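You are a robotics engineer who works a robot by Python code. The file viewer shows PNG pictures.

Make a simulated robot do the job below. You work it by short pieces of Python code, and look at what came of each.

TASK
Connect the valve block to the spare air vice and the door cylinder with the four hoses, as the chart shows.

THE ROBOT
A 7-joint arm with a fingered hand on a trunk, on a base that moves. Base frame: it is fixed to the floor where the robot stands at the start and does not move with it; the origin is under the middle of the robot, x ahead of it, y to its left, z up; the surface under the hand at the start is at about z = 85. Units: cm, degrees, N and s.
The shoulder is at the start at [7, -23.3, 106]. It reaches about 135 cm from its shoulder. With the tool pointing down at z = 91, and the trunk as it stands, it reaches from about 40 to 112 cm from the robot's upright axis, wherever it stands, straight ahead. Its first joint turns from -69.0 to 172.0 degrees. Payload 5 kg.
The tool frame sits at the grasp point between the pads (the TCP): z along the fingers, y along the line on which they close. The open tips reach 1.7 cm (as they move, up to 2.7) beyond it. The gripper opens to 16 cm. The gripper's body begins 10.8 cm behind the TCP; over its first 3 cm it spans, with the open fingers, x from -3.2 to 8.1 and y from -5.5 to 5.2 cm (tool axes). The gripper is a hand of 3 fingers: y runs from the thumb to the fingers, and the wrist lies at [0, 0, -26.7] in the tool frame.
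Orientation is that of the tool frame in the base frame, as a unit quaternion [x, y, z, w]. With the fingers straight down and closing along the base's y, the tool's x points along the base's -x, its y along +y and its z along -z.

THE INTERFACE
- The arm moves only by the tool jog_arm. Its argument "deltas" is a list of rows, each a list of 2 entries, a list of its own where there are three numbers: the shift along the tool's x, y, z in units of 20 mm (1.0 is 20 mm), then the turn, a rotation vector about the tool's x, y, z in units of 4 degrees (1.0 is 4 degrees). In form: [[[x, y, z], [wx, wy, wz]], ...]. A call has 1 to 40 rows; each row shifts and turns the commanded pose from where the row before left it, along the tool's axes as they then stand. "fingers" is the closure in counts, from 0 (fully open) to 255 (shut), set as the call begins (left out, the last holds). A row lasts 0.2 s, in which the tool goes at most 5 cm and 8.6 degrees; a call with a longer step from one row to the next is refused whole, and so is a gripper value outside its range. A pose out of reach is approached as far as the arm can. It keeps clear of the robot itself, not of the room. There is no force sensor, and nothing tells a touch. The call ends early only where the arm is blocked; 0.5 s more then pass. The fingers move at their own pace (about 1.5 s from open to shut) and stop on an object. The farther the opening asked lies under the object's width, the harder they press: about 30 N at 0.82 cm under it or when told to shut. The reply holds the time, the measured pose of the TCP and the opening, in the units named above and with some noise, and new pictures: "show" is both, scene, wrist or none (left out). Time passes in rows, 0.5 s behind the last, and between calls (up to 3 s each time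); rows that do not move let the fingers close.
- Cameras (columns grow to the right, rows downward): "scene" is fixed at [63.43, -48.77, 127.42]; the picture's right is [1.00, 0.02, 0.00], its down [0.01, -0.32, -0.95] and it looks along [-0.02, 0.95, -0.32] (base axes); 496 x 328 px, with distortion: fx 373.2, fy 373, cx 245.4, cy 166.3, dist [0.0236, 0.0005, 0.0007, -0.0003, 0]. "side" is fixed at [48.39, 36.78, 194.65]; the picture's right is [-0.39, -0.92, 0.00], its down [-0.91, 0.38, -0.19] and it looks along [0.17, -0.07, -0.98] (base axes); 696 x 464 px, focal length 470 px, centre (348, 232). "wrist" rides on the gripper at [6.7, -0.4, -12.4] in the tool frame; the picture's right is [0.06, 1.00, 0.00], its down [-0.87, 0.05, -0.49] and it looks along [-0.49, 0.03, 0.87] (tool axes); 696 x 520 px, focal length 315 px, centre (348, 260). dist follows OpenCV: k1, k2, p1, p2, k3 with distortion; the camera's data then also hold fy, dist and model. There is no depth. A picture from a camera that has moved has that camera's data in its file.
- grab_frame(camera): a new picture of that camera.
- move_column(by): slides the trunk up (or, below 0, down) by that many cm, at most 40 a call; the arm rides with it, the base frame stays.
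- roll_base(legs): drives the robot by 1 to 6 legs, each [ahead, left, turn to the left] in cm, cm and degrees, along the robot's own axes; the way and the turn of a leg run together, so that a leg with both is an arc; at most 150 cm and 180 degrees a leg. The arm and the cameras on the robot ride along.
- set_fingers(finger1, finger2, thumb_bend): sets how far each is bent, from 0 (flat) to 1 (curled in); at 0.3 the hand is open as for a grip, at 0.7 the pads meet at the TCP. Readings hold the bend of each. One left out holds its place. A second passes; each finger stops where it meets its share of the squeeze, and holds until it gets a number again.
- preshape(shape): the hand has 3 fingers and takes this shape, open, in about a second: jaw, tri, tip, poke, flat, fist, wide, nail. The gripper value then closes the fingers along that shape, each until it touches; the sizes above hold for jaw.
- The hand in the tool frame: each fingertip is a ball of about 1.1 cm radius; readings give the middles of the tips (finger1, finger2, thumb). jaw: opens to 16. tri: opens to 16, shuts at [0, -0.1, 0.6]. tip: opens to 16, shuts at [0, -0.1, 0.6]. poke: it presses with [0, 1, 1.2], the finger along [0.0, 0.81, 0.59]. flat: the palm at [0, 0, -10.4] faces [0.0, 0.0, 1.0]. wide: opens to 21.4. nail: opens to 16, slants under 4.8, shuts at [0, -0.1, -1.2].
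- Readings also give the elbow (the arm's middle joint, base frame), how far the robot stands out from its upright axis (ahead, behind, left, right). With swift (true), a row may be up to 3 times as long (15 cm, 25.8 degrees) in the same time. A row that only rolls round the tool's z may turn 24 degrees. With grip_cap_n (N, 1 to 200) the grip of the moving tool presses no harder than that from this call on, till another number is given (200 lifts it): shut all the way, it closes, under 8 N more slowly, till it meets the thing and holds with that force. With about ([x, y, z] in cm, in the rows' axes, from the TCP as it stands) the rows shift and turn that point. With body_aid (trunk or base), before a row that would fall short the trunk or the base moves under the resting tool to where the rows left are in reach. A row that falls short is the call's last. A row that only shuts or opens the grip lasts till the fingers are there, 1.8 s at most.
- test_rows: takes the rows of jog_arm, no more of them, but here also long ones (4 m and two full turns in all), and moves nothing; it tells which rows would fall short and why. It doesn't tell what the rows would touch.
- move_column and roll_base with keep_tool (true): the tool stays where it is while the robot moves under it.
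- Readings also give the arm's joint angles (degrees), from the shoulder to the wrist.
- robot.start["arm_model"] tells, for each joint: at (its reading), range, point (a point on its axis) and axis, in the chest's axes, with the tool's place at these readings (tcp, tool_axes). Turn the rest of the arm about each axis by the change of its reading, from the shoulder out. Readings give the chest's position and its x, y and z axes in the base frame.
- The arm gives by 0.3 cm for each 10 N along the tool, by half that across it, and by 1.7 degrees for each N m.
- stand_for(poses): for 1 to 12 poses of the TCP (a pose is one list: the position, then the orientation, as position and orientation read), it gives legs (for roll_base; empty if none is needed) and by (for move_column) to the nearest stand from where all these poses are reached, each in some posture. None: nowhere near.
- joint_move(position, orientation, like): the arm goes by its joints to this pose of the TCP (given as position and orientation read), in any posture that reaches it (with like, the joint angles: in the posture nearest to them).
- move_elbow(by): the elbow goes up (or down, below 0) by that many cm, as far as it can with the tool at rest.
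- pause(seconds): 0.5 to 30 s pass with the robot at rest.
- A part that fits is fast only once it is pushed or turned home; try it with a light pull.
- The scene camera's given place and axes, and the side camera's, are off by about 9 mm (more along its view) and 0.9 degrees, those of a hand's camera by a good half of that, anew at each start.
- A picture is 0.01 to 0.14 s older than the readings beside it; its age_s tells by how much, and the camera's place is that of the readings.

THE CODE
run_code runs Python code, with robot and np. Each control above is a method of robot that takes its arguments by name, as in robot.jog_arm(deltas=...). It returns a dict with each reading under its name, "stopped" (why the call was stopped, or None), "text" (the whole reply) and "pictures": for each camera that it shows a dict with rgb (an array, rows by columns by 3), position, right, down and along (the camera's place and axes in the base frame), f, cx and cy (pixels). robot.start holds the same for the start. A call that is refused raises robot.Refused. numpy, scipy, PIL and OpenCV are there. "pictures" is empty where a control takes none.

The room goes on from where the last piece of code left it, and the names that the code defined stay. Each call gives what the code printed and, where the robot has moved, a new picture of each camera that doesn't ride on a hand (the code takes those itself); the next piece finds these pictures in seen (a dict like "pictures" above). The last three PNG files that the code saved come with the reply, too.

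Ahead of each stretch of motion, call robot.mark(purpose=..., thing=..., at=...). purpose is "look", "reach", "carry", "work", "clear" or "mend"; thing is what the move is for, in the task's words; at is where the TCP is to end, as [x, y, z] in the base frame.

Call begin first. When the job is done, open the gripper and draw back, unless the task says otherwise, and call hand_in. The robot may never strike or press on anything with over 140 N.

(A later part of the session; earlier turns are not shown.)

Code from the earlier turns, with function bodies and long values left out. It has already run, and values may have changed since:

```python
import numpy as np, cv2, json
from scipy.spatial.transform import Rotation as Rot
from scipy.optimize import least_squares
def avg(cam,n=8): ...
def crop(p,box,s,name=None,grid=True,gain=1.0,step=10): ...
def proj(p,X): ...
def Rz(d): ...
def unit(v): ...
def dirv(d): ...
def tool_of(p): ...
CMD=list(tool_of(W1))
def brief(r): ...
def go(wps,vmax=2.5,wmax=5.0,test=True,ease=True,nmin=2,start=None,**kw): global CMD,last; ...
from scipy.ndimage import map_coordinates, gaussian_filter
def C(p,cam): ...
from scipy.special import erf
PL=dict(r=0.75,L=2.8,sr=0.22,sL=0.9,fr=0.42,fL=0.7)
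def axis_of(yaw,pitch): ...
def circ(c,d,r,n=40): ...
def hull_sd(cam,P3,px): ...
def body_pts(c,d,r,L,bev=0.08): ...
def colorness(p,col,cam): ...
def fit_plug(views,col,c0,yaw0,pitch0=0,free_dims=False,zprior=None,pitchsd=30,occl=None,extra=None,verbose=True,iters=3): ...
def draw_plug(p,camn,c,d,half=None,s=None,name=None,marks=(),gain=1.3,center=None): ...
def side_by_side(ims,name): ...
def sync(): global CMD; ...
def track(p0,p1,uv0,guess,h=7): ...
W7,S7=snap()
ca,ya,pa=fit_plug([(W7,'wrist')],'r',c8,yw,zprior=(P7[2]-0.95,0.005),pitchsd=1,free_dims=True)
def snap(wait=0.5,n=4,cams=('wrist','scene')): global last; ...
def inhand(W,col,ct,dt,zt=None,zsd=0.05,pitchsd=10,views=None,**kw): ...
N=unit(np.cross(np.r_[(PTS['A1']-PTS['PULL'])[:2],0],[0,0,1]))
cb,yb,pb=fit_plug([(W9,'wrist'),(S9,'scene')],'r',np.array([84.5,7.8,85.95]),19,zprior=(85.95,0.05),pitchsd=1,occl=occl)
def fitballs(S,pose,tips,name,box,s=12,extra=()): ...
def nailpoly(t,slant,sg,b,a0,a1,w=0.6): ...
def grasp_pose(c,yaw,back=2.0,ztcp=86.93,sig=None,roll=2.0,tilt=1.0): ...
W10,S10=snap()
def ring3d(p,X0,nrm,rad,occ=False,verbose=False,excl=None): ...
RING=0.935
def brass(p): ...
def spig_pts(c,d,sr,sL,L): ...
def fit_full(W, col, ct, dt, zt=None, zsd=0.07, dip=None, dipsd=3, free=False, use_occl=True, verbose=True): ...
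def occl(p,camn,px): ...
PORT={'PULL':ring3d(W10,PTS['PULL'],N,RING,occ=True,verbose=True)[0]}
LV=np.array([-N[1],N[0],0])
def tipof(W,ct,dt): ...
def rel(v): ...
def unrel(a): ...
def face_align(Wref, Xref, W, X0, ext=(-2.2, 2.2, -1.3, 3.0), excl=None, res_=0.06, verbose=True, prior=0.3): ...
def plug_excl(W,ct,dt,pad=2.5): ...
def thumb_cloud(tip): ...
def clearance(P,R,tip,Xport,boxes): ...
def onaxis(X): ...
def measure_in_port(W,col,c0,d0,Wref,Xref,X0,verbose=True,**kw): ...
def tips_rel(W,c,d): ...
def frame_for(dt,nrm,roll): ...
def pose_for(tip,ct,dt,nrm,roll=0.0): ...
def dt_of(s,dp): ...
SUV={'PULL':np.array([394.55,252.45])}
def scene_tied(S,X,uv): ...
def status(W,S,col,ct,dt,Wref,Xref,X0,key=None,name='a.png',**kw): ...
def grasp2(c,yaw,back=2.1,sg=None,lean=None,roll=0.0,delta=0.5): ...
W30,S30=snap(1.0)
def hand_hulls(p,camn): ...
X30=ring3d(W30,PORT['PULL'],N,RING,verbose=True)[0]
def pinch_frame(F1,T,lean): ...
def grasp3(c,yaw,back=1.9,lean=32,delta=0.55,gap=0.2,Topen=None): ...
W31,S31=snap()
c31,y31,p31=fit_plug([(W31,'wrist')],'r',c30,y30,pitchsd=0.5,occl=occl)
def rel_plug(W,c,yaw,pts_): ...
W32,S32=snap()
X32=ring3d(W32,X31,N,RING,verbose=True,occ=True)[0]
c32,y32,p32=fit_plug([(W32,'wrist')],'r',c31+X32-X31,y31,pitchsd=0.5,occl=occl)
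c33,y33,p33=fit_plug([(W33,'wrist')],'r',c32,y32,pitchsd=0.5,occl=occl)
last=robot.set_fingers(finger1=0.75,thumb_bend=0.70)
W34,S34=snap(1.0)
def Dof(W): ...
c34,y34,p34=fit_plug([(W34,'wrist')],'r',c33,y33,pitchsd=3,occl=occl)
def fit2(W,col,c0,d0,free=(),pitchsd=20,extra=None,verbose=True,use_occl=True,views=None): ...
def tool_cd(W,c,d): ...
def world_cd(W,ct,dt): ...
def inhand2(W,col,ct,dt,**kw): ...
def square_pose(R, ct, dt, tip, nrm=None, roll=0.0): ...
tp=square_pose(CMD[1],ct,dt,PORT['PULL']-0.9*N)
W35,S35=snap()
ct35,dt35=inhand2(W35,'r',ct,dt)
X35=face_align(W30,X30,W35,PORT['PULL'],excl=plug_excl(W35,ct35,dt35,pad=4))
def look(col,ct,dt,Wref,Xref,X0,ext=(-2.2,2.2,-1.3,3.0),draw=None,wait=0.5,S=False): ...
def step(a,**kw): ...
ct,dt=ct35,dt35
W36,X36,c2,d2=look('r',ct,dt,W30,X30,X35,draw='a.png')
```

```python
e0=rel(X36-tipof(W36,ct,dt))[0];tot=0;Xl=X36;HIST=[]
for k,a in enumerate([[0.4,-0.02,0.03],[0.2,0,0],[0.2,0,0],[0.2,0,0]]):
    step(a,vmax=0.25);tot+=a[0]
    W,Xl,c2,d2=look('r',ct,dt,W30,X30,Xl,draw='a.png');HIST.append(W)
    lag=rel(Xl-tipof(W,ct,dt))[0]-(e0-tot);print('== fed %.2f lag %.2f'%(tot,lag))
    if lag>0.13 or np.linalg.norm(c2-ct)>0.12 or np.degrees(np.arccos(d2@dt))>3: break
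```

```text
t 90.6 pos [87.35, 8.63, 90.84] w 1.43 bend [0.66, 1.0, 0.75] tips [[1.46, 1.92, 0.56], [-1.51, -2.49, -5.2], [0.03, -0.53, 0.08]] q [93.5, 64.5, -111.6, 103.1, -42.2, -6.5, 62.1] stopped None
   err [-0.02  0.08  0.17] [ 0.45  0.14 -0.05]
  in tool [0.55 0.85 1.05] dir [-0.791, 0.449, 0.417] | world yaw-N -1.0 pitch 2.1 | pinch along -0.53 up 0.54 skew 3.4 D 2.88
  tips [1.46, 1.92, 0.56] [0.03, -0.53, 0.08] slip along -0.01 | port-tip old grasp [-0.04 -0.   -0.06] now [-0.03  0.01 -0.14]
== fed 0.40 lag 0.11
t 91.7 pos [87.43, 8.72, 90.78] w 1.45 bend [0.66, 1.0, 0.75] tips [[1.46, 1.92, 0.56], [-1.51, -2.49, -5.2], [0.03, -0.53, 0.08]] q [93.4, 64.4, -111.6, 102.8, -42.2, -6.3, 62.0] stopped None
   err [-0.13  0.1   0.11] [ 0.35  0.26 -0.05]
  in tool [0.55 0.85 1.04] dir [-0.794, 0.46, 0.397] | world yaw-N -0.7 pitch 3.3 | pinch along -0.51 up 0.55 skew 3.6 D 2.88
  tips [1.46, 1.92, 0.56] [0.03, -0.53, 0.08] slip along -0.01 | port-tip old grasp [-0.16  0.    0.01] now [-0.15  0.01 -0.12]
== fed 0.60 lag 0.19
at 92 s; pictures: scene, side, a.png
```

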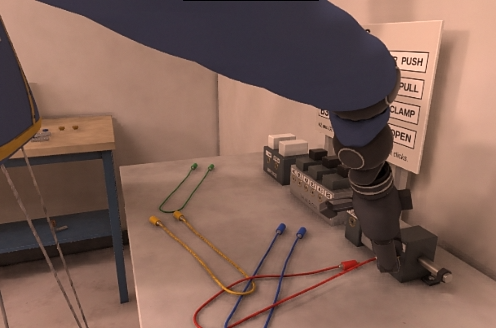

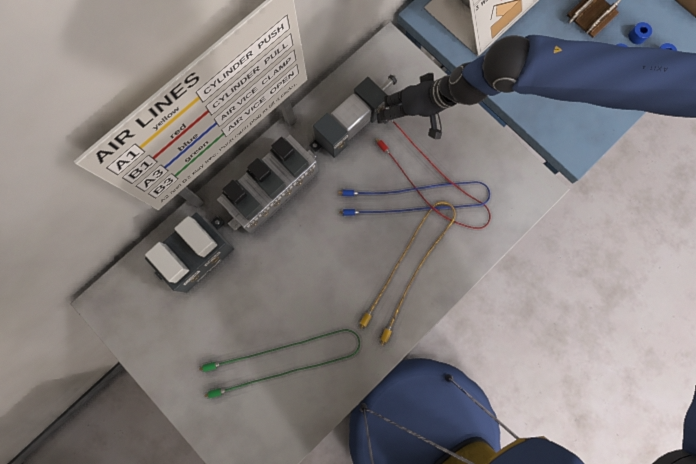

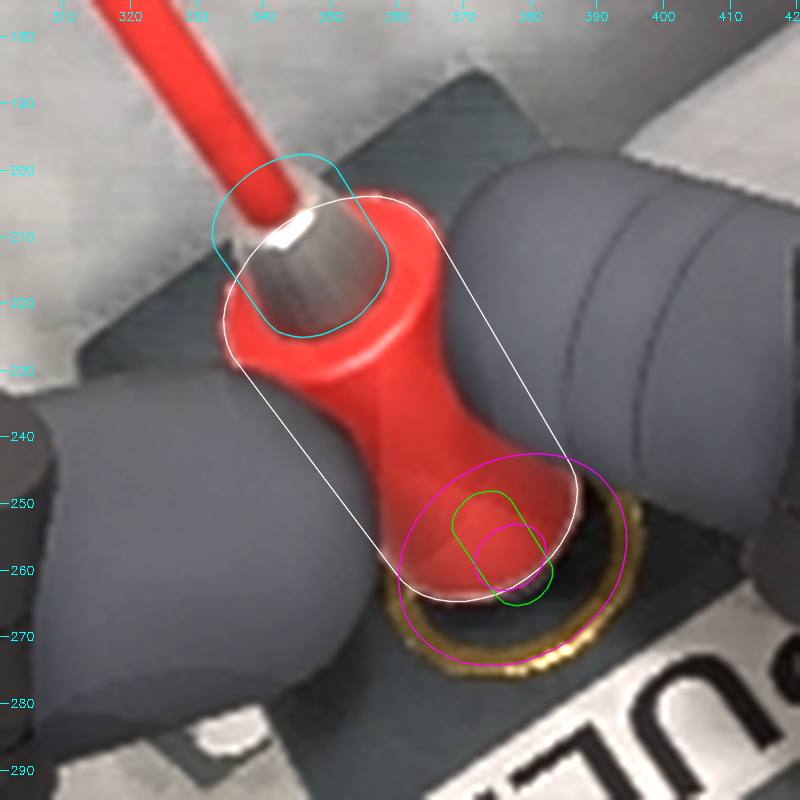

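```python
def swing(W,c2,d2,frac=1.0):
    P,R=tool_of(W);d=R.apply(d2);Q=Rot.from_rotvec(np.cross(d,N)*frac);piv=CMD[0]+CMD[1].apply(c2+d2*(PL['L']/2+PL['sL']-0.2))
    return piv+Q.apply(CMD[0]-piv),Q*CMD[1]
tp=swing(W,c2,d2);print(rel(tp[0]-CMD[0]))
go([tp],ease=False,wmax=2)
ct,dt=c2,d2
W,Xl,c2,d2=look('r',ct,dt,W30,X30,Xl,draw='a.png');HIST.append(W)
print('lag',rel(Xl-tipof(W,ct,dt))[0]-(e0-tot))
```

```text
[ 0.05 -0.03  0.14]
t 92.9 pos [87.67, 8.66, 90.8] w 1.45 bend [0.66, 1.0, 0.75] tips [[1.46, 1.92, 0.56], [-1.51, -2.49, -5.2], [0.03, -0.53, 0.08]] q [94.2, 62.9, -111.5, 101.1, -45.6, -3.9, 62.9] stopped None
   err [ 0.05  0.05 -0.01] [ 0.21 -0.14 -0.45]
  in tool [0.56 0.85 1.03] dir [-0.789, 0.468, 0.397] | world yaw-N 0.1 pitch 0.3 | pinch along -0.50 up 0.54 skew 4.2 D 2.88
  tips [1.46, 1.92, 0.56] [0.03, -0.53, 0.08] slip along -0.01 | port-tip old grasp [-0.21  0.05 -0.13] now [-0.2   0.02 -0.14]
lag 0.1426849353045096
at 93 s; pictures: scene, side, a.png
```

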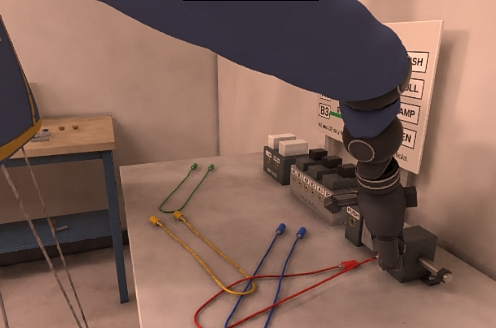

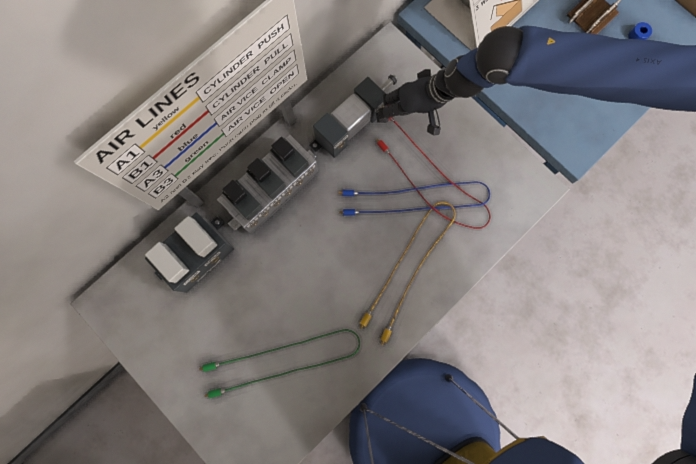

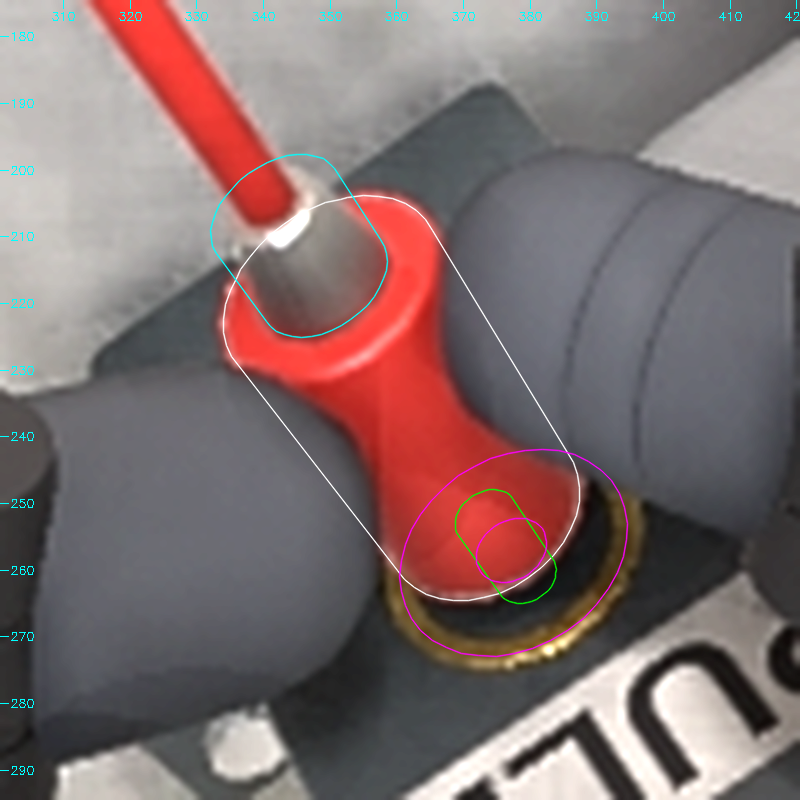

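```python
ct,dt=c2,d2
for k in range(4):
    step([0.2,0,0],vmax=0.25);tot+=0.2
    W,Xl,c2,d2=look('r',ct,dt,W30,X30,Xl,draw='a.png');HIST.append(W)
    lag=rel(Xl-tipof(W,ct,dt))[0]-(e0-tot);print('== fed %.2f lag %.2f'%(tot,lag))
    if lag>0.33 or np.linalg.norm(c2-ct)>0.13 or np.degrees(np.arccos(d2@dt))>3: break
```

```text
t 93.9 pos [87.71, 8.68, 90.84] w 1.45 bend [0.66, 1.0, 0.75] tips [[1.46, 1.92, 0.56], [-1.51, -2.49, -5.2], [0.03, -0.53, 0.08]] q [94.2, 62.7, -111.4, 100.8, -46.0, -3.4, 62.7] stopped None
   err [-0.1  -0.    0.03] [ 0.08  0.09 -0.3 ]
  in tool [0.56 0.84 1.02] dir [-0.794, 0.465, 0.392] | world yaw-N -0.0 pitch 0.3 | pinch along -0.50 up 0.54 skew 4.1 D 2.95
  tips [1.46, 1.92, 0.56] [0.01, -0.6, 0.07] slip along -0.01 | port-tip old grasp [-0.25 -0.01 -0.12] now [-0.24  0.01 -0.13]
== fed 0.80 lag 0.31
t 94.9 pos [87.71, 8.69, 90.95] w 1.42 bend [0.66, 1.0, 0.75] tips [[1.46, 1.92, 0.56], [-1.51, -2.49, -5.2], [0.01, -0.6, 0.07]] q [94.2, 62.6, -111.4, 100.5, -46.1, -3.1, 62.6] stopped None
   err [-0.28 -0.06  0.14] [0.31 0.35 0.02]
  in tool [0.57 0.83 1.01] dir [-0.79, 0.472, 0.391] | world yaw-N 0.6 pitch 0.4 | pinch along -0.48 up 0.54 skew 4.6 D 2.95
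  tips [1.46, 1.92, 0.56] [0.01, -0.6, 0.07] slip along -0.03 | port-tip old grasp [-0.35  0.   -0.11] now [-0.32  0.01 -0.13]
== fed 1.00 lag 0.40
at 95 s; pictures: scene, side, a.png
```

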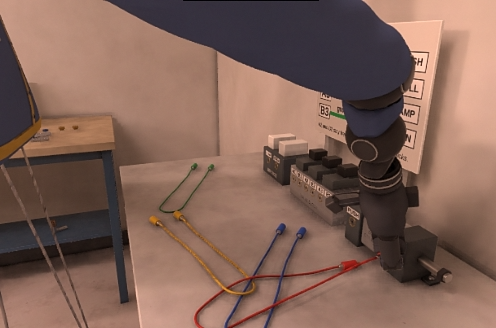

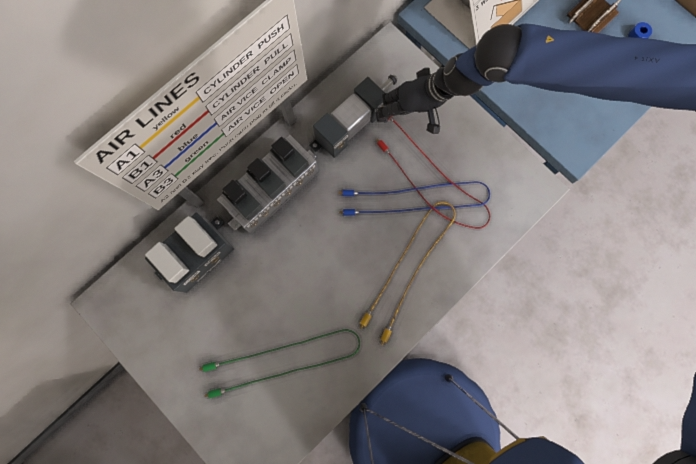

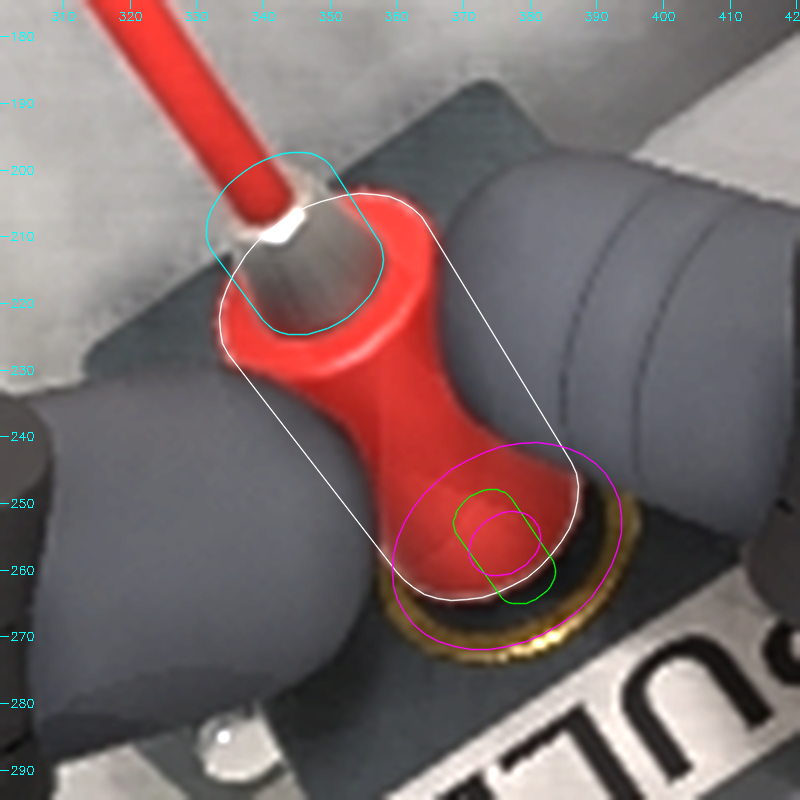

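```python
_rs=np.random.RandomState(0);SP=_rs.randn(300,3);SP/=np.linalg.norm(SP,axis=1)[:,None]
def hand_cloud(tips):
    ex=np.array([1.,0,0]);o={};caps=lambda a,b,ra,rb:np.vstack([a+(b-a)*s+SP*(ra+(rb-ra)*s) for s in np.linspace(0,1,8)])
    for i,t in enumerate(tips):
        t=np.array(t,float);th=i==2;sg=-1 if th else 1;t[0]=[1.5,-1.5,0][i];nm=['f1','f2','th'][i]
        dip=t+([0,-2.15,-1.45] if th else [0,1.7,-1.9]);pip=np.array([t[0],sg*(4.6+0.45*sg*t[1]),-5.4])
        if i==1: dip=np.array([-1.5,-0.3,-3.55]);pip=np.array([-1.5,3.55,-4.7])
        r0,r1,hw,r2,hw2=(1.17,1.15,1.2,1.45,1.6) if th else (1.04,1.05,1.1,1.25,1.25)
        o[nm+'dist']=caps(t,dip,r0,r0);o[nm+'mid']=np.vstack([caps(dip,pip,r1+.08,r1+.15),circ(dip+ex*hw,ex,r1),circ(dip-ex*hw,ex,r1)])
        o[nm+'prox']=np.vstack([caps(pip,np.array([t[0],sg*4.0,-10.5]),r2,r2),circ(pip+ex*hw2,ex,r2),circ(pip-ex*hw2,ex,r2)])
    o['cam']=np.array([7.2,-0.4,-13.2])+SP*2.2
    return o
def clear2(P,R,tips,X,boxes,others=()):
    o={}
    for k,pts_ in hand_cloud(tips).items():
        w=P+R.apply(pts_)-X;n_=w@N;h=w[:,2];dm=(h+4.87).min()
        for n0,top in boxes:
            dn=n0-n_;dh=h-top;dm=min(dm,np.where((dn>0)&(dh>0),np.hypot(dn,dh),np.maximum(dn,dh)).min())
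        for l0 in others:
            dm=min(dm,np.hypot(np.clip(np.hypot(w@LV-l0,h)-0.765,-9,9),np.clip(-2.9-n_,0,9)).min())
        o[k]=round(float(dm),2)
    return o
P,R=tool_of(W);print(clear2(P,R,W['tips'],Xl+unrel([-0.15,0,0.13]),[(0,3.3)]))
S=avg('scene',4);side_by_side([crop(S,(360,215,430,285),12,gain=2.2),crop(W,(300,230,480,410),4.66,gain=2,step=20)],'a.png')
```

```text
{'f1dist': 1.17, 'f1mid': 0.69, 'f1prox': 3.47, 'f2dist': 1.59, 'f2mid': 1.1, 'f2prox': 2.27, 'thdist': 1.24, 'thmid': 2.31, 'thprox': 4.38, 'cam': 13.06}
at 95 s; pictures: a.png
```

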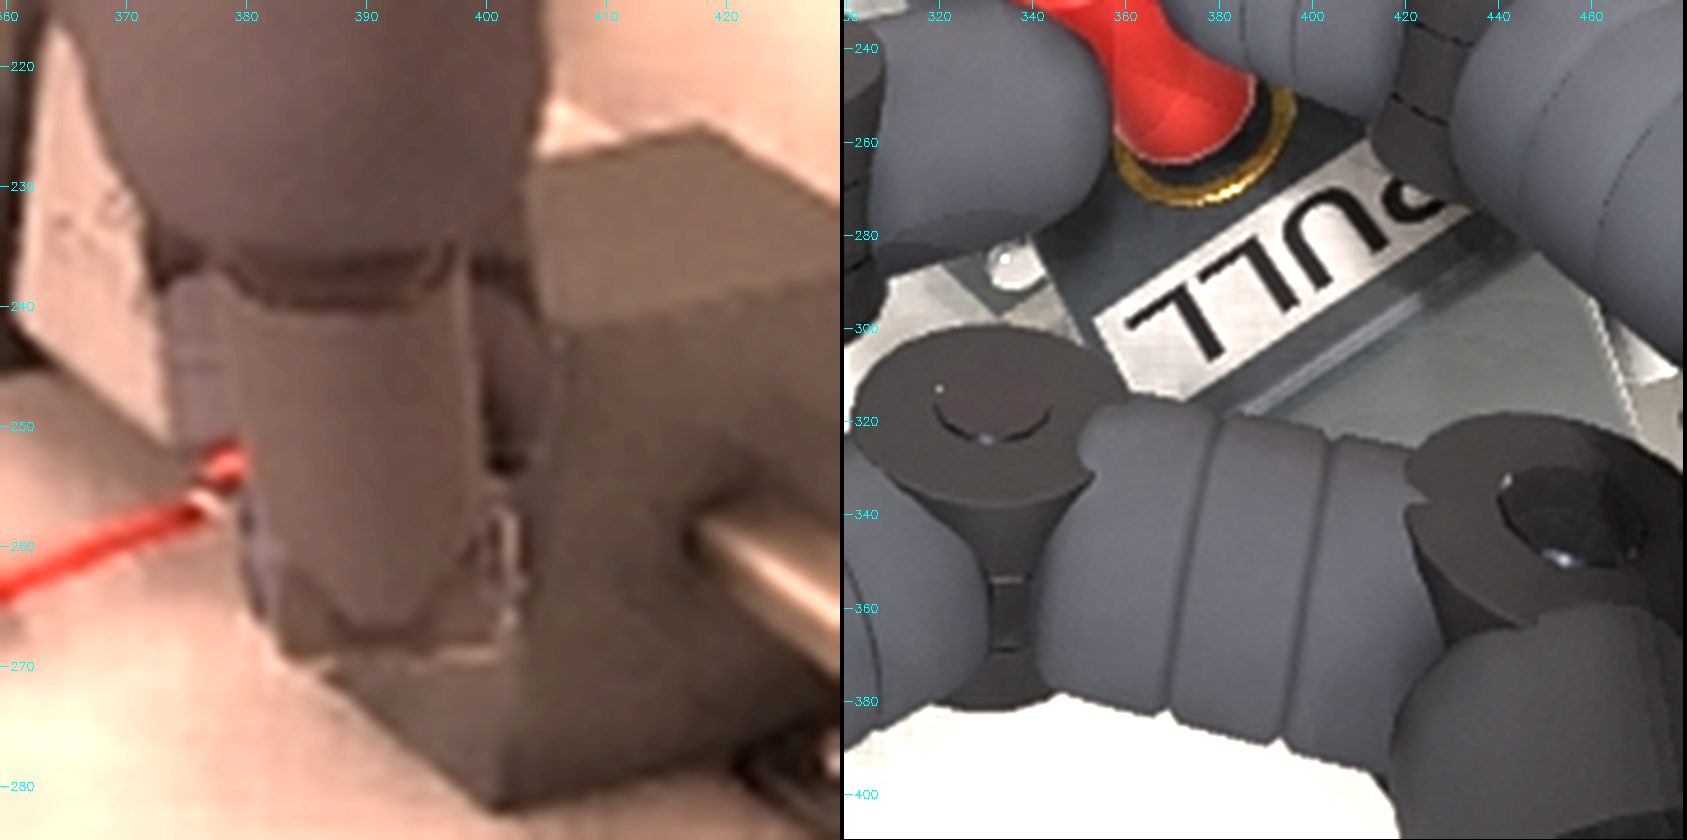

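```python
ct0,dt0=ct,dt
for k in range(4):
    step([0.15,0,0],vmax=0.25);tot+=0.15
    W,Xl,c2,d2=look('r',c2,d2,W30,X30,Xl,draw='a.png');HIST.append(W)
    lag=rel(Xl-tipof(W,ct,dt))[0]-(e0-tot);dep=-rel(Xl-tipof(W,c2,d2))[0];print('== fed %.2f lag %.2f depth %.2f slip %.2f'%(tot,lag,dep,(c2-ct)@dt))
    if lag>0.62 or np.linalg.norm(c2-ct)>0.15 or np.degrees(np.arccos(d2@dt))>3 or dep>0.6: break
```

```text
t 95.8 pos [87.79, 8.84, 90.94] w 1.4 bend [0.66, 1.0, 0.75] tips [[1.46, 1.92, 0.56], [-1.51, -2.49, -5.2], [0.01, -0.6, 0.07]] q [94.2, 62.3, -111.3, 100.2, -46.1, -2.9, 62.5] stopped None
   err [-0.34  0.04  0.13] [0.08 0.5  0.02]
  in tool [0.59 0.8  0.99] dir [-0.796, 0.476, 0.374] | world yaw-N 0.3 pitch 1.2 | pinch along -0.43 up 0.54 skew 4.4 D 2.95
  tips [1.46, 1.92, 0.56] [0.01, -0.6, 0.07] slip along -0.04 | port-tip old grasp [-0.45 -0.02 -0.09] now [-0.41  0.01 -0.13]
== fed 1.15 lag 0.43 depth 0.41 slip -0.07
t 97.1 pos [87.98, 8.86, 90.89] w 1.4 bend [0.66, 1.0, 0.75] tips [[1.46, 1.92, 0.56], [-1.51, -2.49, -5.2], [0.01, -0.6, 0.07]] q [94.1, 62.2, -111.3, 99.9, -46.1, -2.9, 62.5] stopped None
   err [-0.29  0.    0.08] [0.08 0.5  0.02]
  in tool [0.59 0.81 0.97] dir [-0.797, 0.474, 0.374] | world yaw-N 0.2 pitch 1.5 | pinch along -0.43 up 0.52 skew 4.3 D 2.95
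  tips [1.46, 1.92, 0.56] [0.01, -0.6, 0.07] slip along -0.01 | port-tip old grasp [-0.66  0.01 -0.15] now [-0.65  0.01 -0.18]
== fed 1.30 lag 0.33 depth 0.65 slip -0.07
at 98 s; pictures: scene, side, a.png
```

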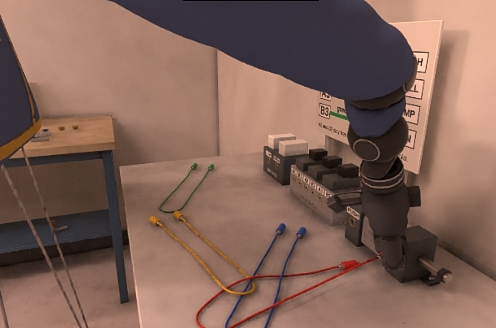

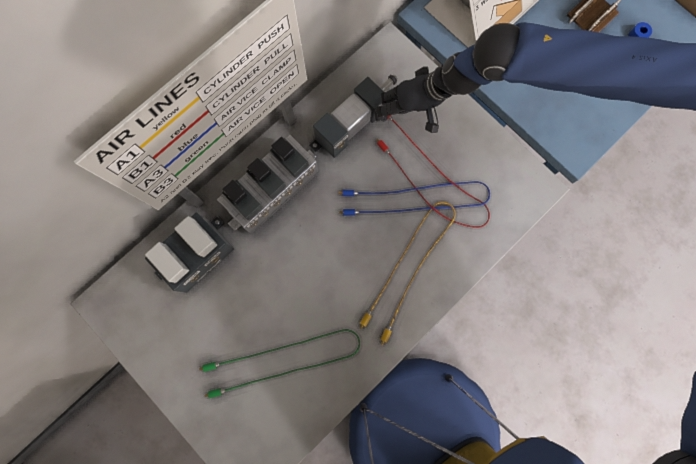

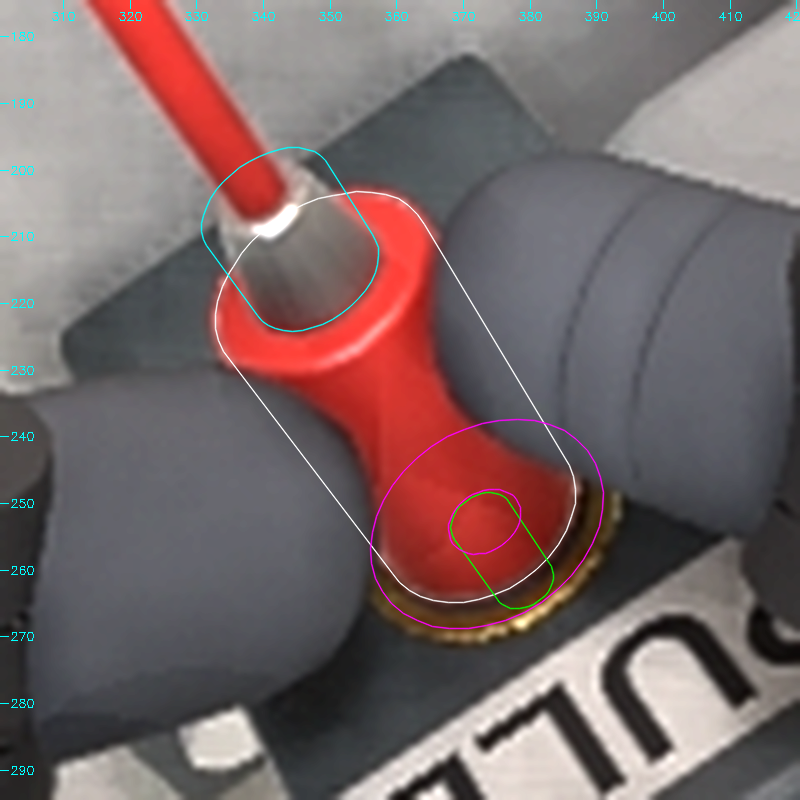

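```python
for k in range(2):
    step([0.15,0,0],vmax=0.25);tot+=0.15
    W,Xl,c2,d2=look('r',c2,d2,W30,X30,Xl,draw='a.png');HIST.append(W)
    lag=rel(Xl-tipof(W,ct,dt))[0]-(e0-tot);dep2=-rel(Xl-tipof(W,c2,d2))[0];print('== fed %.2f lag %.2f depth %.2f slip %.2f'%(tot,lag,dep2,(c2-ct)@dt))
    if dep2-dep<0.05 or np.linalg.norm(c2-ct)>0.2: break
    dep=dep2
```

```text
t 98.2 pos [88.28, 8.88, 90.87] w 1.4 bend [0.66, 1.0, 0.75] tips [[1.46, 1.92, 0.56], [-1.51, -2.49, -5.2], [0.01, -0.6, 0.07]] q [94.1, 62.1, -111.2, 99.8, -46.1, -2.9, 62.5] stopped None
   err [-0.13 -0.03  0.06] [0.2  0.36 0.  ]
  in tool [0.68 0.84 0.52] dir [-0.815, 0.496, 0.3] | world yaw-N -0.2 pitch 6.0 | pinch along -0.19 up 0.14 skew 4.2 D 2.95
  tips [1.46, 1.92, 0.56] [0.01, -0.6, 0.07] slip along -0.22 | port-tip old grasp [-0.75  0.   -0.18] now [-0.51  0.03 -0.75]
== fed 1.45 lag 0.38 depth 0.51 slip -0.31
at 99 s; pictures: scene, side, a.png
```

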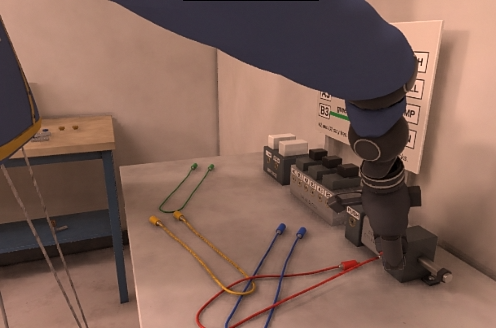

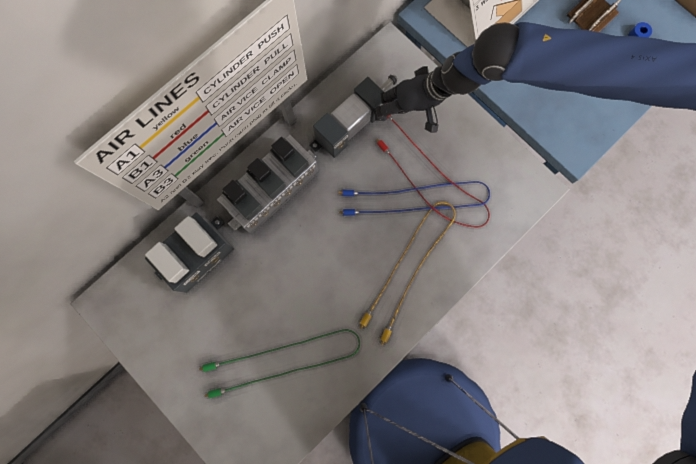

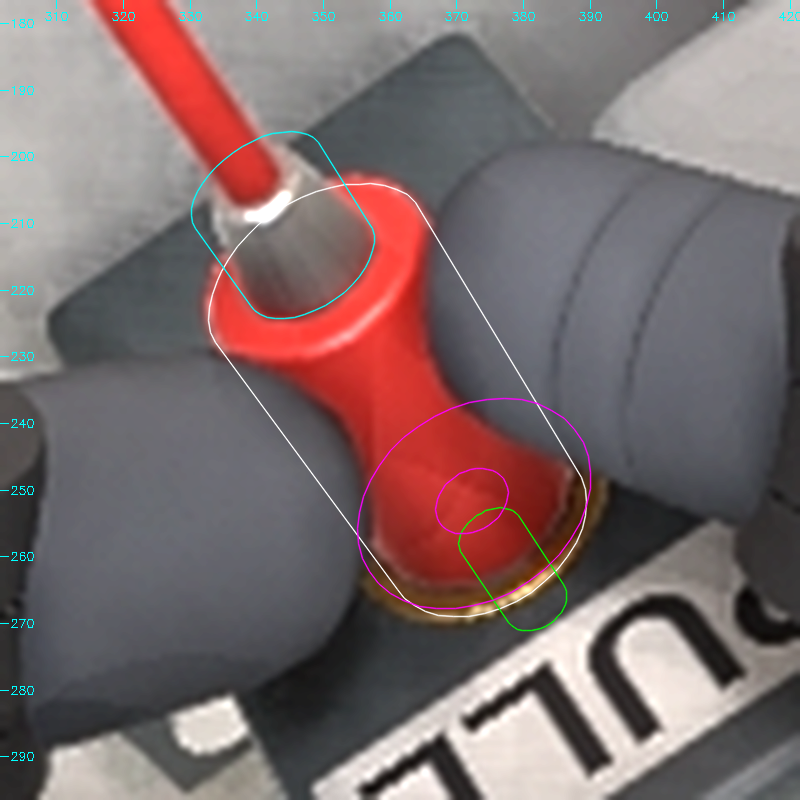

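```python
def colorness(p,col,cam):
    im=p['rgb'].astype(float)
    if cam=='scene': im=im*[1,1.30,1.50]
    R,G,B=im[...,0],im[...,1],im[...,2]
    return {'r':np.maximum(R-1.15*G,-15) if cam=='wrist' else R-(G+B)/2,'b':np.maximum(B-(G+R)/2,-5),'g':np.maximum(G-np.maximum(R,B),-5),'y':(R+G)/2-B}[col]
cH,dH=np.array([0.59,0.81,0.97]),unit([-0.797,0.474,0.374])
for Wq in HIST[-2:]: inhand2(Wq,'r',cH,dH)
Wseat,Xseat=W,Xl
step([-0.55,0,0],vmax=0.3)
W,Xl,c2,d2=look('r',cH,dH,W30,X30,Xl,draw='a.png');HIST.append(W)
side_by_side([crop(Wseat,(320,190,410,285),8,gain=1.8),crop(W,(320,190,410,285),8,gain=1.8)],'b.png')
```

```text
in tool [0.62 0.81 0.9 ] dir [-0.798, 0.476, 0.37] | world yaw-N 0.2 pitch 1.8 | pinch along -0.38 up 0.47 skew 4.3 D 2.95
  in tool [0.69 0.83 0.61] dir [-0.806, 0.495, 0.324] | world yaw-N 0.3 pitch 4.6 | pinch along -0.22 up 0.22 skew 4.6 D 2.95
t 99.2 pos [88.1, 9.02, 90.92] w 1.41 bend [0.66, 1.0, 0.75] tips [[1.46, 1.92, 0.56], [-1.51, -2.49, -5.2], [0.03, -0.5, 0.18]] q [94.9, 62.3, -112.5, 100.4, -45.2, -3.2, 63.0] stopped None
   err [0.2  0.3  0.11] [ 0.19  0.07 -0.28]
  in tool [0.59 0.89 0.79] dir [-0.81, 0.484, 0.331] | world yaw-N -0.5 pitch 4.3 | pinch along -0.35 up 0.31 skew 2.8 D 2.84
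  tips [1.46, 1.92, 0.56] [0.03, -0.5, 0.18] slip along -0.03 | port-tip old grasp [-0.71  0.01 -0.2 ] now [-0.67 -0.01 -0.5 ]
at 100 s; pictures: scene, side, a.png, b.png
```

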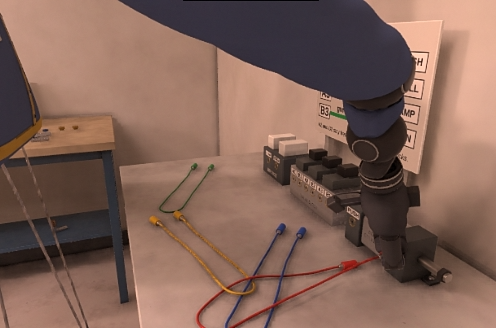

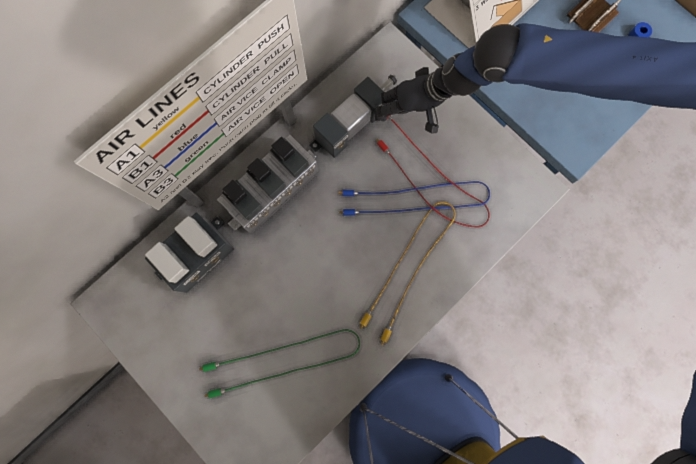

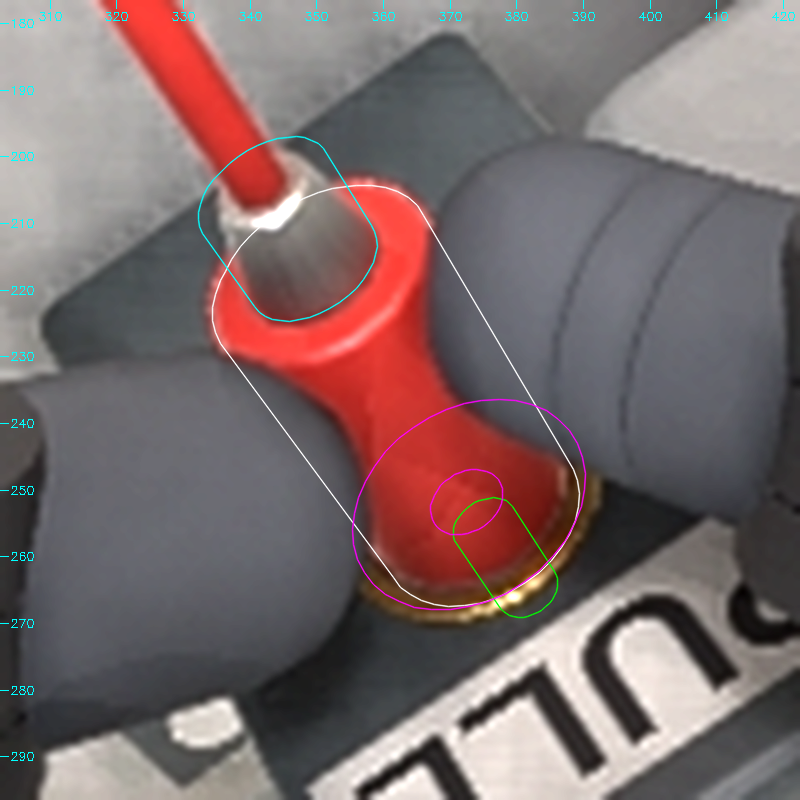

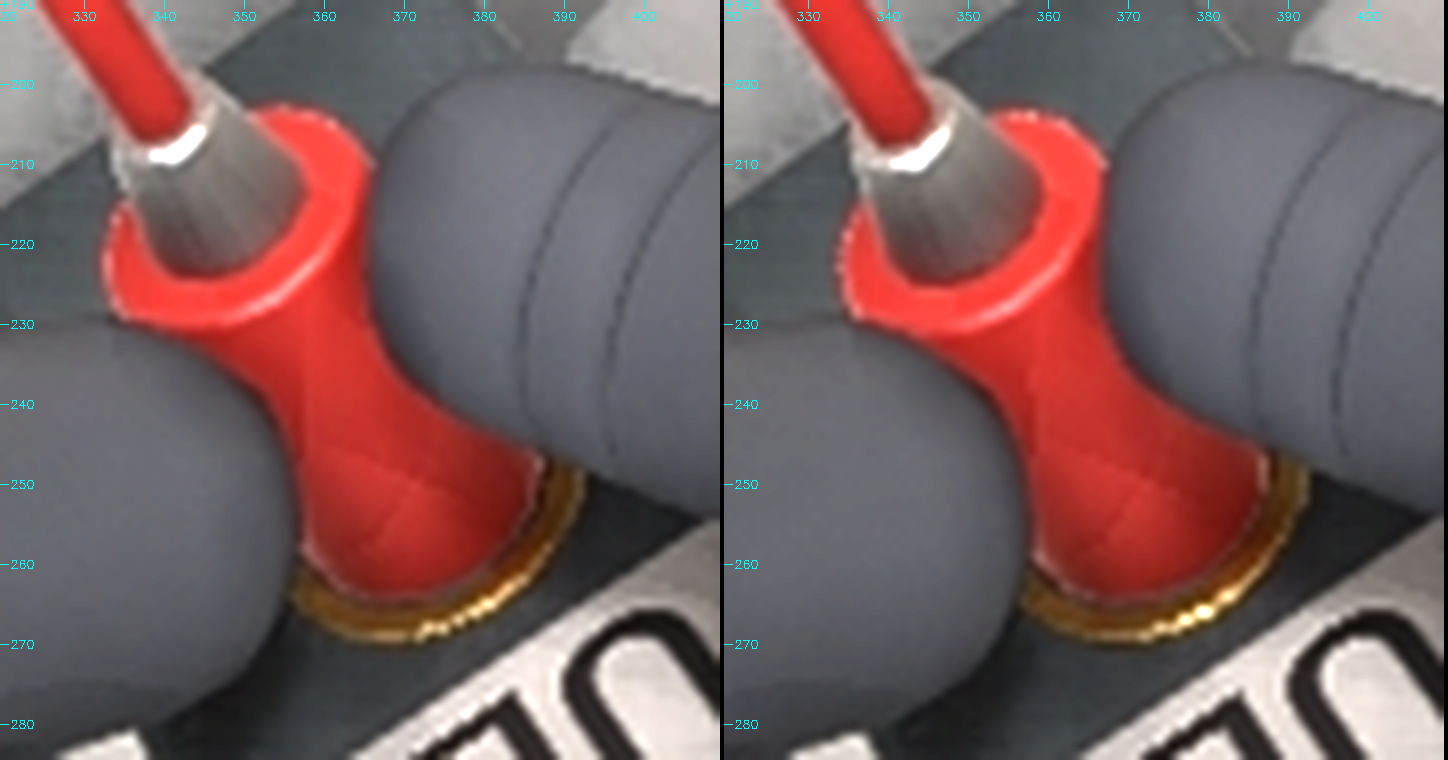

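```python
robot.mark(purpose='clear',thing='red hose plug in CYLINDER PULL',at=[float(v) for v in CMD[0]-2*N+[0,0,3]])
last=robot.set_fingers(finger1=0.635,thumb_bend=0.62);brief(last)
W40,S40=snap();brief(last)
X40=face_align(W30,X30,W40,Xl,excl=plug_excl(W40,cH,dH,pad=8))
c40,d40=fit2(W40,'r',X40-1.45*N,N,use_occl=True);print('seated: port - body front',rel(X40-(c40+d40*PL['L']/2)))
print(rel_plug(W40,c40,20.7,[W40['tips'][2],W40['tips'][0]]))
draw_plug(W40,'wrist',c40,d40,marks=[circ(X40,N,RING)],half=60,name='a.png',gain=1.8);
D40=avg('side',3)
```

```text
t 100.9 pos [87.92, 8.8, 90.99] w 3.24 bend [0.63, 1.0, 0.63] tips [[1.54, 2.54, 0.69], [-1.52, -2.46, -5.31], [0.02, -1.96, -0.2]] q [94.9, 62.4, -112.5, 100.5, -45.3, -3.2, 63.0] stopped None
t 101.4 pos [87.93, 8.81, 90.99] w 3.18 bend [0.63, 1.0, 0.63] tips [[1.54, 2.54, 0.69], [-1.52, -2.46, -5.31], [0.04, -1.87, -0.24]] q [94.9, 62.4, -112.5, 100.5, -45.3, -3.2, 63.0] stopped None
  face X [89.4  10.65 90.16] n 2387 corr 0.98
  plug [87.9  10.07 90.32] yaw 21.1 pitch 4.4 dims  off 0.05 sd [0.04 0.01 0.04 0.14 0.38] rms 0.49
seated: port - body front [ 0.18  0.   -0.27]
[array([-1.41, -2.7 ,  0.15]), array([-0.18,  1.86,  0.69])]
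at 101 s; pictures: scene, side, a.png
```

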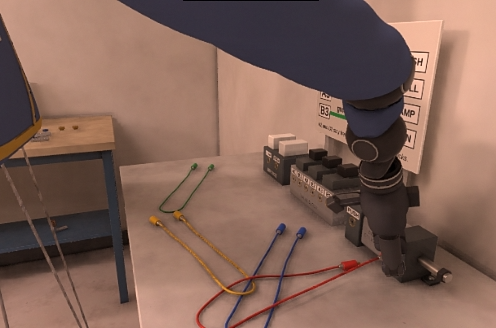

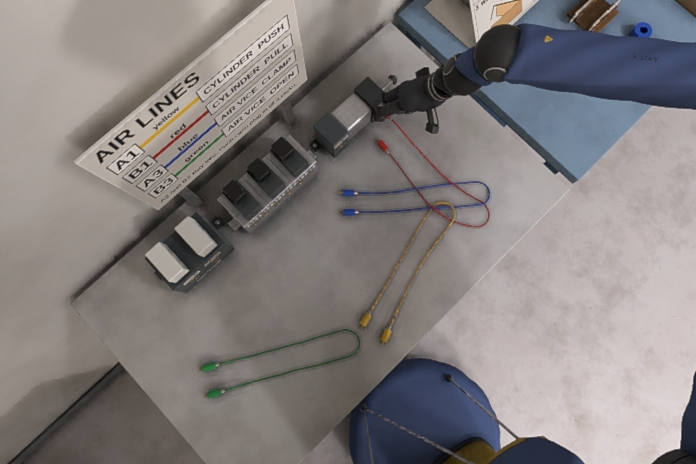

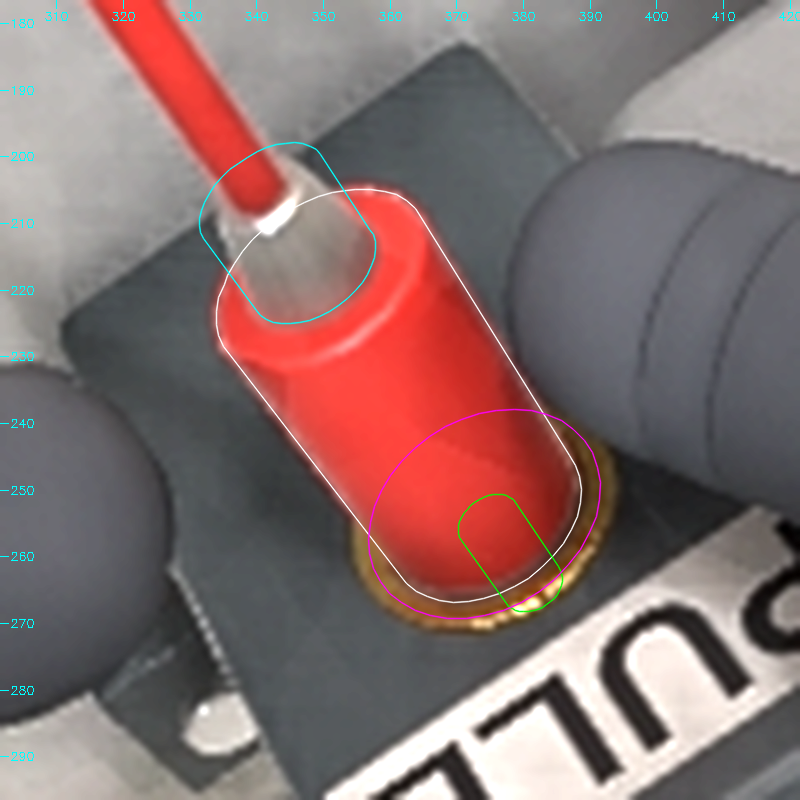

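```python
import inspect
sync()
print(CMD[0], CMD[1].as_quat())
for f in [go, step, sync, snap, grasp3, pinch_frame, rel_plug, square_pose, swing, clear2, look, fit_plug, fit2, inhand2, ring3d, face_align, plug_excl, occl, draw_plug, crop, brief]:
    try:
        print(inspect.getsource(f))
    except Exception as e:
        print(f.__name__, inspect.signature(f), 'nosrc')
```

```text
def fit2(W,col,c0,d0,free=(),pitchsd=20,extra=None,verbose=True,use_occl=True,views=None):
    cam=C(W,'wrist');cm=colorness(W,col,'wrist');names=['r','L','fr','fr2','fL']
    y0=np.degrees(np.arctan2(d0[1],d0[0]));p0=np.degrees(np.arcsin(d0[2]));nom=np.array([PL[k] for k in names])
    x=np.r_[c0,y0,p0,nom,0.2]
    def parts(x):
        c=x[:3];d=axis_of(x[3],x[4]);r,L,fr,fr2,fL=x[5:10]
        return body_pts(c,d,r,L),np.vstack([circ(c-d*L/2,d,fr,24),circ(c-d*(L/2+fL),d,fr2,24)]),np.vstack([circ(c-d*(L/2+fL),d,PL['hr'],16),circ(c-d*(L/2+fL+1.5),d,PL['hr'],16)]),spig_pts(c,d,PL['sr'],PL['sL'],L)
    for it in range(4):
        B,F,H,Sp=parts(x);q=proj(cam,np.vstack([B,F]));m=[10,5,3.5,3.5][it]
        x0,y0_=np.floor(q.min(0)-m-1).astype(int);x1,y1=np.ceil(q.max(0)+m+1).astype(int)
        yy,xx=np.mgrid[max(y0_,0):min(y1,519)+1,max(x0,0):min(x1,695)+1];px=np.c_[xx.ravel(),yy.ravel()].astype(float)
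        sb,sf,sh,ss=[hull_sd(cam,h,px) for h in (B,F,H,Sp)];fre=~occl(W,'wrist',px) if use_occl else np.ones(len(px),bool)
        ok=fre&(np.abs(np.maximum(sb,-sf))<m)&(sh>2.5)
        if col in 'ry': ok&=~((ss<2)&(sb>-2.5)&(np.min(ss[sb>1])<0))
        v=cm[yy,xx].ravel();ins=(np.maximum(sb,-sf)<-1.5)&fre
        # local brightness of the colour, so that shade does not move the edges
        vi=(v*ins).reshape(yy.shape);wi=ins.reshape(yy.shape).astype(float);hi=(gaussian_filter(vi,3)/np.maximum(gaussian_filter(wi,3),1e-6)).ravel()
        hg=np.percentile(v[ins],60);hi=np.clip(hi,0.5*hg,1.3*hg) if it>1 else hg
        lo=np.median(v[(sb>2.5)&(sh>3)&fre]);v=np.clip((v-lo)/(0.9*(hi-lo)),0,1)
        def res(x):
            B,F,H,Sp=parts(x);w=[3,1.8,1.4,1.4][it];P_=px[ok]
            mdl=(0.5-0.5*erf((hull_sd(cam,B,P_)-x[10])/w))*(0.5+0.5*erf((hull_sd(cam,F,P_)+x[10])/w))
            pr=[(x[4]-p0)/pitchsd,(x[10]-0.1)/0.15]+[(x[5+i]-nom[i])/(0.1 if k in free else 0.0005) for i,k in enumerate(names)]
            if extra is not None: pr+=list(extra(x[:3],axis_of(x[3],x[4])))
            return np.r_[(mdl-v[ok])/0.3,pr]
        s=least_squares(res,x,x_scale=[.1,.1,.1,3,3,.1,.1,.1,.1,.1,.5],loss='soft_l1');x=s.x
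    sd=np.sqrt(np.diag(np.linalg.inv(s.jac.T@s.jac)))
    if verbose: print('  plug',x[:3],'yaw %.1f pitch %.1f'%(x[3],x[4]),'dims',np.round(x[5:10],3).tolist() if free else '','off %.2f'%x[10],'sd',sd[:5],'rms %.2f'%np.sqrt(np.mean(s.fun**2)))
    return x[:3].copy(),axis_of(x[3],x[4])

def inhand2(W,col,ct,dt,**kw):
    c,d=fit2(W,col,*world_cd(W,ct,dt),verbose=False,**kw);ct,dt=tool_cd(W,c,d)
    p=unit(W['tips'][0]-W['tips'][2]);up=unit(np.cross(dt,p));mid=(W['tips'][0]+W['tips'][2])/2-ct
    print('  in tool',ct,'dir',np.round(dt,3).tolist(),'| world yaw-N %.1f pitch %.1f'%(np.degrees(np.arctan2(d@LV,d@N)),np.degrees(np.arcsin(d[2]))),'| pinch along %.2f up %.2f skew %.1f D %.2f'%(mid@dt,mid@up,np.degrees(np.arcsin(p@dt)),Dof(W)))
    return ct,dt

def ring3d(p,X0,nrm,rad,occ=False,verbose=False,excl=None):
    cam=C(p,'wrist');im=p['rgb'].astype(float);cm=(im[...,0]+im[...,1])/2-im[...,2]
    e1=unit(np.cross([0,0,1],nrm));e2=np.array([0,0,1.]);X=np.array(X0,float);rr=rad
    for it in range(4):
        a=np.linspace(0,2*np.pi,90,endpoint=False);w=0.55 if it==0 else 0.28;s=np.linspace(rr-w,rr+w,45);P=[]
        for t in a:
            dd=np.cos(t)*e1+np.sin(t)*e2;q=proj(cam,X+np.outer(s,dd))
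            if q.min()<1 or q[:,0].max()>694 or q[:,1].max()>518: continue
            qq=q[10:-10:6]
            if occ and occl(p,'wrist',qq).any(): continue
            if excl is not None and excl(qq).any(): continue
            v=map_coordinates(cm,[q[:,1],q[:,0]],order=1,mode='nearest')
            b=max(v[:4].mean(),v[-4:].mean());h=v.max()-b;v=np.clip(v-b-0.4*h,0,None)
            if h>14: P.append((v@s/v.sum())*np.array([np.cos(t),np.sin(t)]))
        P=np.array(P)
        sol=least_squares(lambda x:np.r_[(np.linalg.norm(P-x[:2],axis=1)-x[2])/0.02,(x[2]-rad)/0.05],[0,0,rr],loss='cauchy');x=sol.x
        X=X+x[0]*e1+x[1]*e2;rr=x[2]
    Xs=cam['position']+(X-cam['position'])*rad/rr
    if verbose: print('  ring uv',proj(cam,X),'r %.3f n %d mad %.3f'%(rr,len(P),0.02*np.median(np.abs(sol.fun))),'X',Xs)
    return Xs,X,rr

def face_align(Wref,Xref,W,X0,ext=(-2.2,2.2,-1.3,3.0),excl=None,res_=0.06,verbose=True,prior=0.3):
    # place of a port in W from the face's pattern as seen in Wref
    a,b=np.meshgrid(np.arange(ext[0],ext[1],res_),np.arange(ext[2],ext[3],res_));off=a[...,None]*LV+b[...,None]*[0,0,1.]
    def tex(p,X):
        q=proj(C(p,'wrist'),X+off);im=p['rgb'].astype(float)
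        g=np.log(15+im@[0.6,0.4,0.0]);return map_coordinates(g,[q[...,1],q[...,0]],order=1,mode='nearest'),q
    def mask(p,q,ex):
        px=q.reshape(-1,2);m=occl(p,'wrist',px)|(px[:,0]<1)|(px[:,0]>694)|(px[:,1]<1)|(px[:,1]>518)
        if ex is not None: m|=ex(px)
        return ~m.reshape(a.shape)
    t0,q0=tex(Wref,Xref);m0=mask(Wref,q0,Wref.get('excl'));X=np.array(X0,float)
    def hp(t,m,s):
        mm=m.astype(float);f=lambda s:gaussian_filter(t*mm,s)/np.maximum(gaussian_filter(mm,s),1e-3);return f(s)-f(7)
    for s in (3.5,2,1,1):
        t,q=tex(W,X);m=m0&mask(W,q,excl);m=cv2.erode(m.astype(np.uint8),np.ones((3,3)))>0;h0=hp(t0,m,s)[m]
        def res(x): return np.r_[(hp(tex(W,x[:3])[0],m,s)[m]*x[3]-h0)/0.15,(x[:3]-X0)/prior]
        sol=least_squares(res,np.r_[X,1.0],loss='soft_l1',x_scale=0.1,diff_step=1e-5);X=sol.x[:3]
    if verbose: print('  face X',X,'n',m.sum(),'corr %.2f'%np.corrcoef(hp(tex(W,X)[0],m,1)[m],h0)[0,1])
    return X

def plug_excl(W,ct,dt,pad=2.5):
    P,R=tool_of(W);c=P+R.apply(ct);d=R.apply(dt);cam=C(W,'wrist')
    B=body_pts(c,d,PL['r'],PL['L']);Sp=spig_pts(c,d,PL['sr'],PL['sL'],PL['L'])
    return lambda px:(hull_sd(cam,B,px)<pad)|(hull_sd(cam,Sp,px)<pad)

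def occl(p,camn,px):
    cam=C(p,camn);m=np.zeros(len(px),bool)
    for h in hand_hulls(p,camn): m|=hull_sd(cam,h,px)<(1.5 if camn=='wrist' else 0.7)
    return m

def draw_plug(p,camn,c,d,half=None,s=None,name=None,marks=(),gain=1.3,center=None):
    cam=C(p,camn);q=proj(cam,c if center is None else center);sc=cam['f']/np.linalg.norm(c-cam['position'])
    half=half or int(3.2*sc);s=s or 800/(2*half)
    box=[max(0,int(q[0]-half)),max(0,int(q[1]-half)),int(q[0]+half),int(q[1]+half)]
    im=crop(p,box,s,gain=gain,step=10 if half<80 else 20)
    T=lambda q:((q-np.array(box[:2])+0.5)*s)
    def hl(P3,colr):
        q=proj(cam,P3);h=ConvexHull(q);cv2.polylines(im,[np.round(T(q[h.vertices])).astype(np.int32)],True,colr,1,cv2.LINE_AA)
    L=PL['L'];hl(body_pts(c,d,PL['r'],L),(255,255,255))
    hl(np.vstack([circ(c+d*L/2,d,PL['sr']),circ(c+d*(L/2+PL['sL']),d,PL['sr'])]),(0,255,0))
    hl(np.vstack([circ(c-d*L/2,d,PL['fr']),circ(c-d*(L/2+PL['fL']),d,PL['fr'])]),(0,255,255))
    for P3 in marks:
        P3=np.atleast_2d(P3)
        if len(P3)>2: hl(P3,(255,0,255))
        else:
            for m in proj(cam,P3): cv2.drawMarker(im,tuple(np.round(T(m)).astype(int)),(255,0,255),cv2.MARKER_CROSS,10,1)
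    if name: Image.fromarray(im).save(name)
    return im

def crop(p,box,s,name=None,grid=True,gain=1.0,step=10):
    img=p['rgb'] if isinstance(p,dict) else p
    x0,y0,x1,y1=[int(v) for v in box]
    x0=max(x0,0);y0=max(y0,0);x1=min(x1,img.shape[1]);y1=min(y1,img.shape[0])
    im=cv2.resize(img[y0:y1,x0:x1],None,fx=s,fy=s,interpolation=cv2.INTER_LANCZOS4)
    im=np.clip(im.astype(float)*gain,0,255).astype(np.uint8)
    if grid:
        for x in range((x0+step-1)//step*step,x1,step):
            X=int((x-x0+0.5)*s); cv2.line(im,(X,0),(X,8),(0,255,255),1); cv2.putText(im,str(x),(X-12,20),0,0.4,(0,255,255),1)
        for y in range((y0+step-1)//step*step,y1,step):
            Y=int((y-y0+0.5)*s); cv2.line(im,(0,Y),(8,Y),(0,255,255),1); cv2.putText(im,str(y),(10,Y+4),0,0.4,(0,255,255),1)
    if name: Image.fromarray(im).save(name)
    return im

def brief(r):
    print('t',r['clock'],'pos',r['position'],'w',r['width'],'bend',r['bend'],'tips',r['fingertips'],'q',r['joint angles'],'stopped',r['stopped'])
at 101 s; pictures: none, as the robot has not moved
```

```python
print(CMD[0], CMD[1].as_quat())
```

```text
[87.93  8.81 90.99] [0.1  0.97 0.18 0.14]
at 101 s; pictures: none, as the robot has not moved
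```

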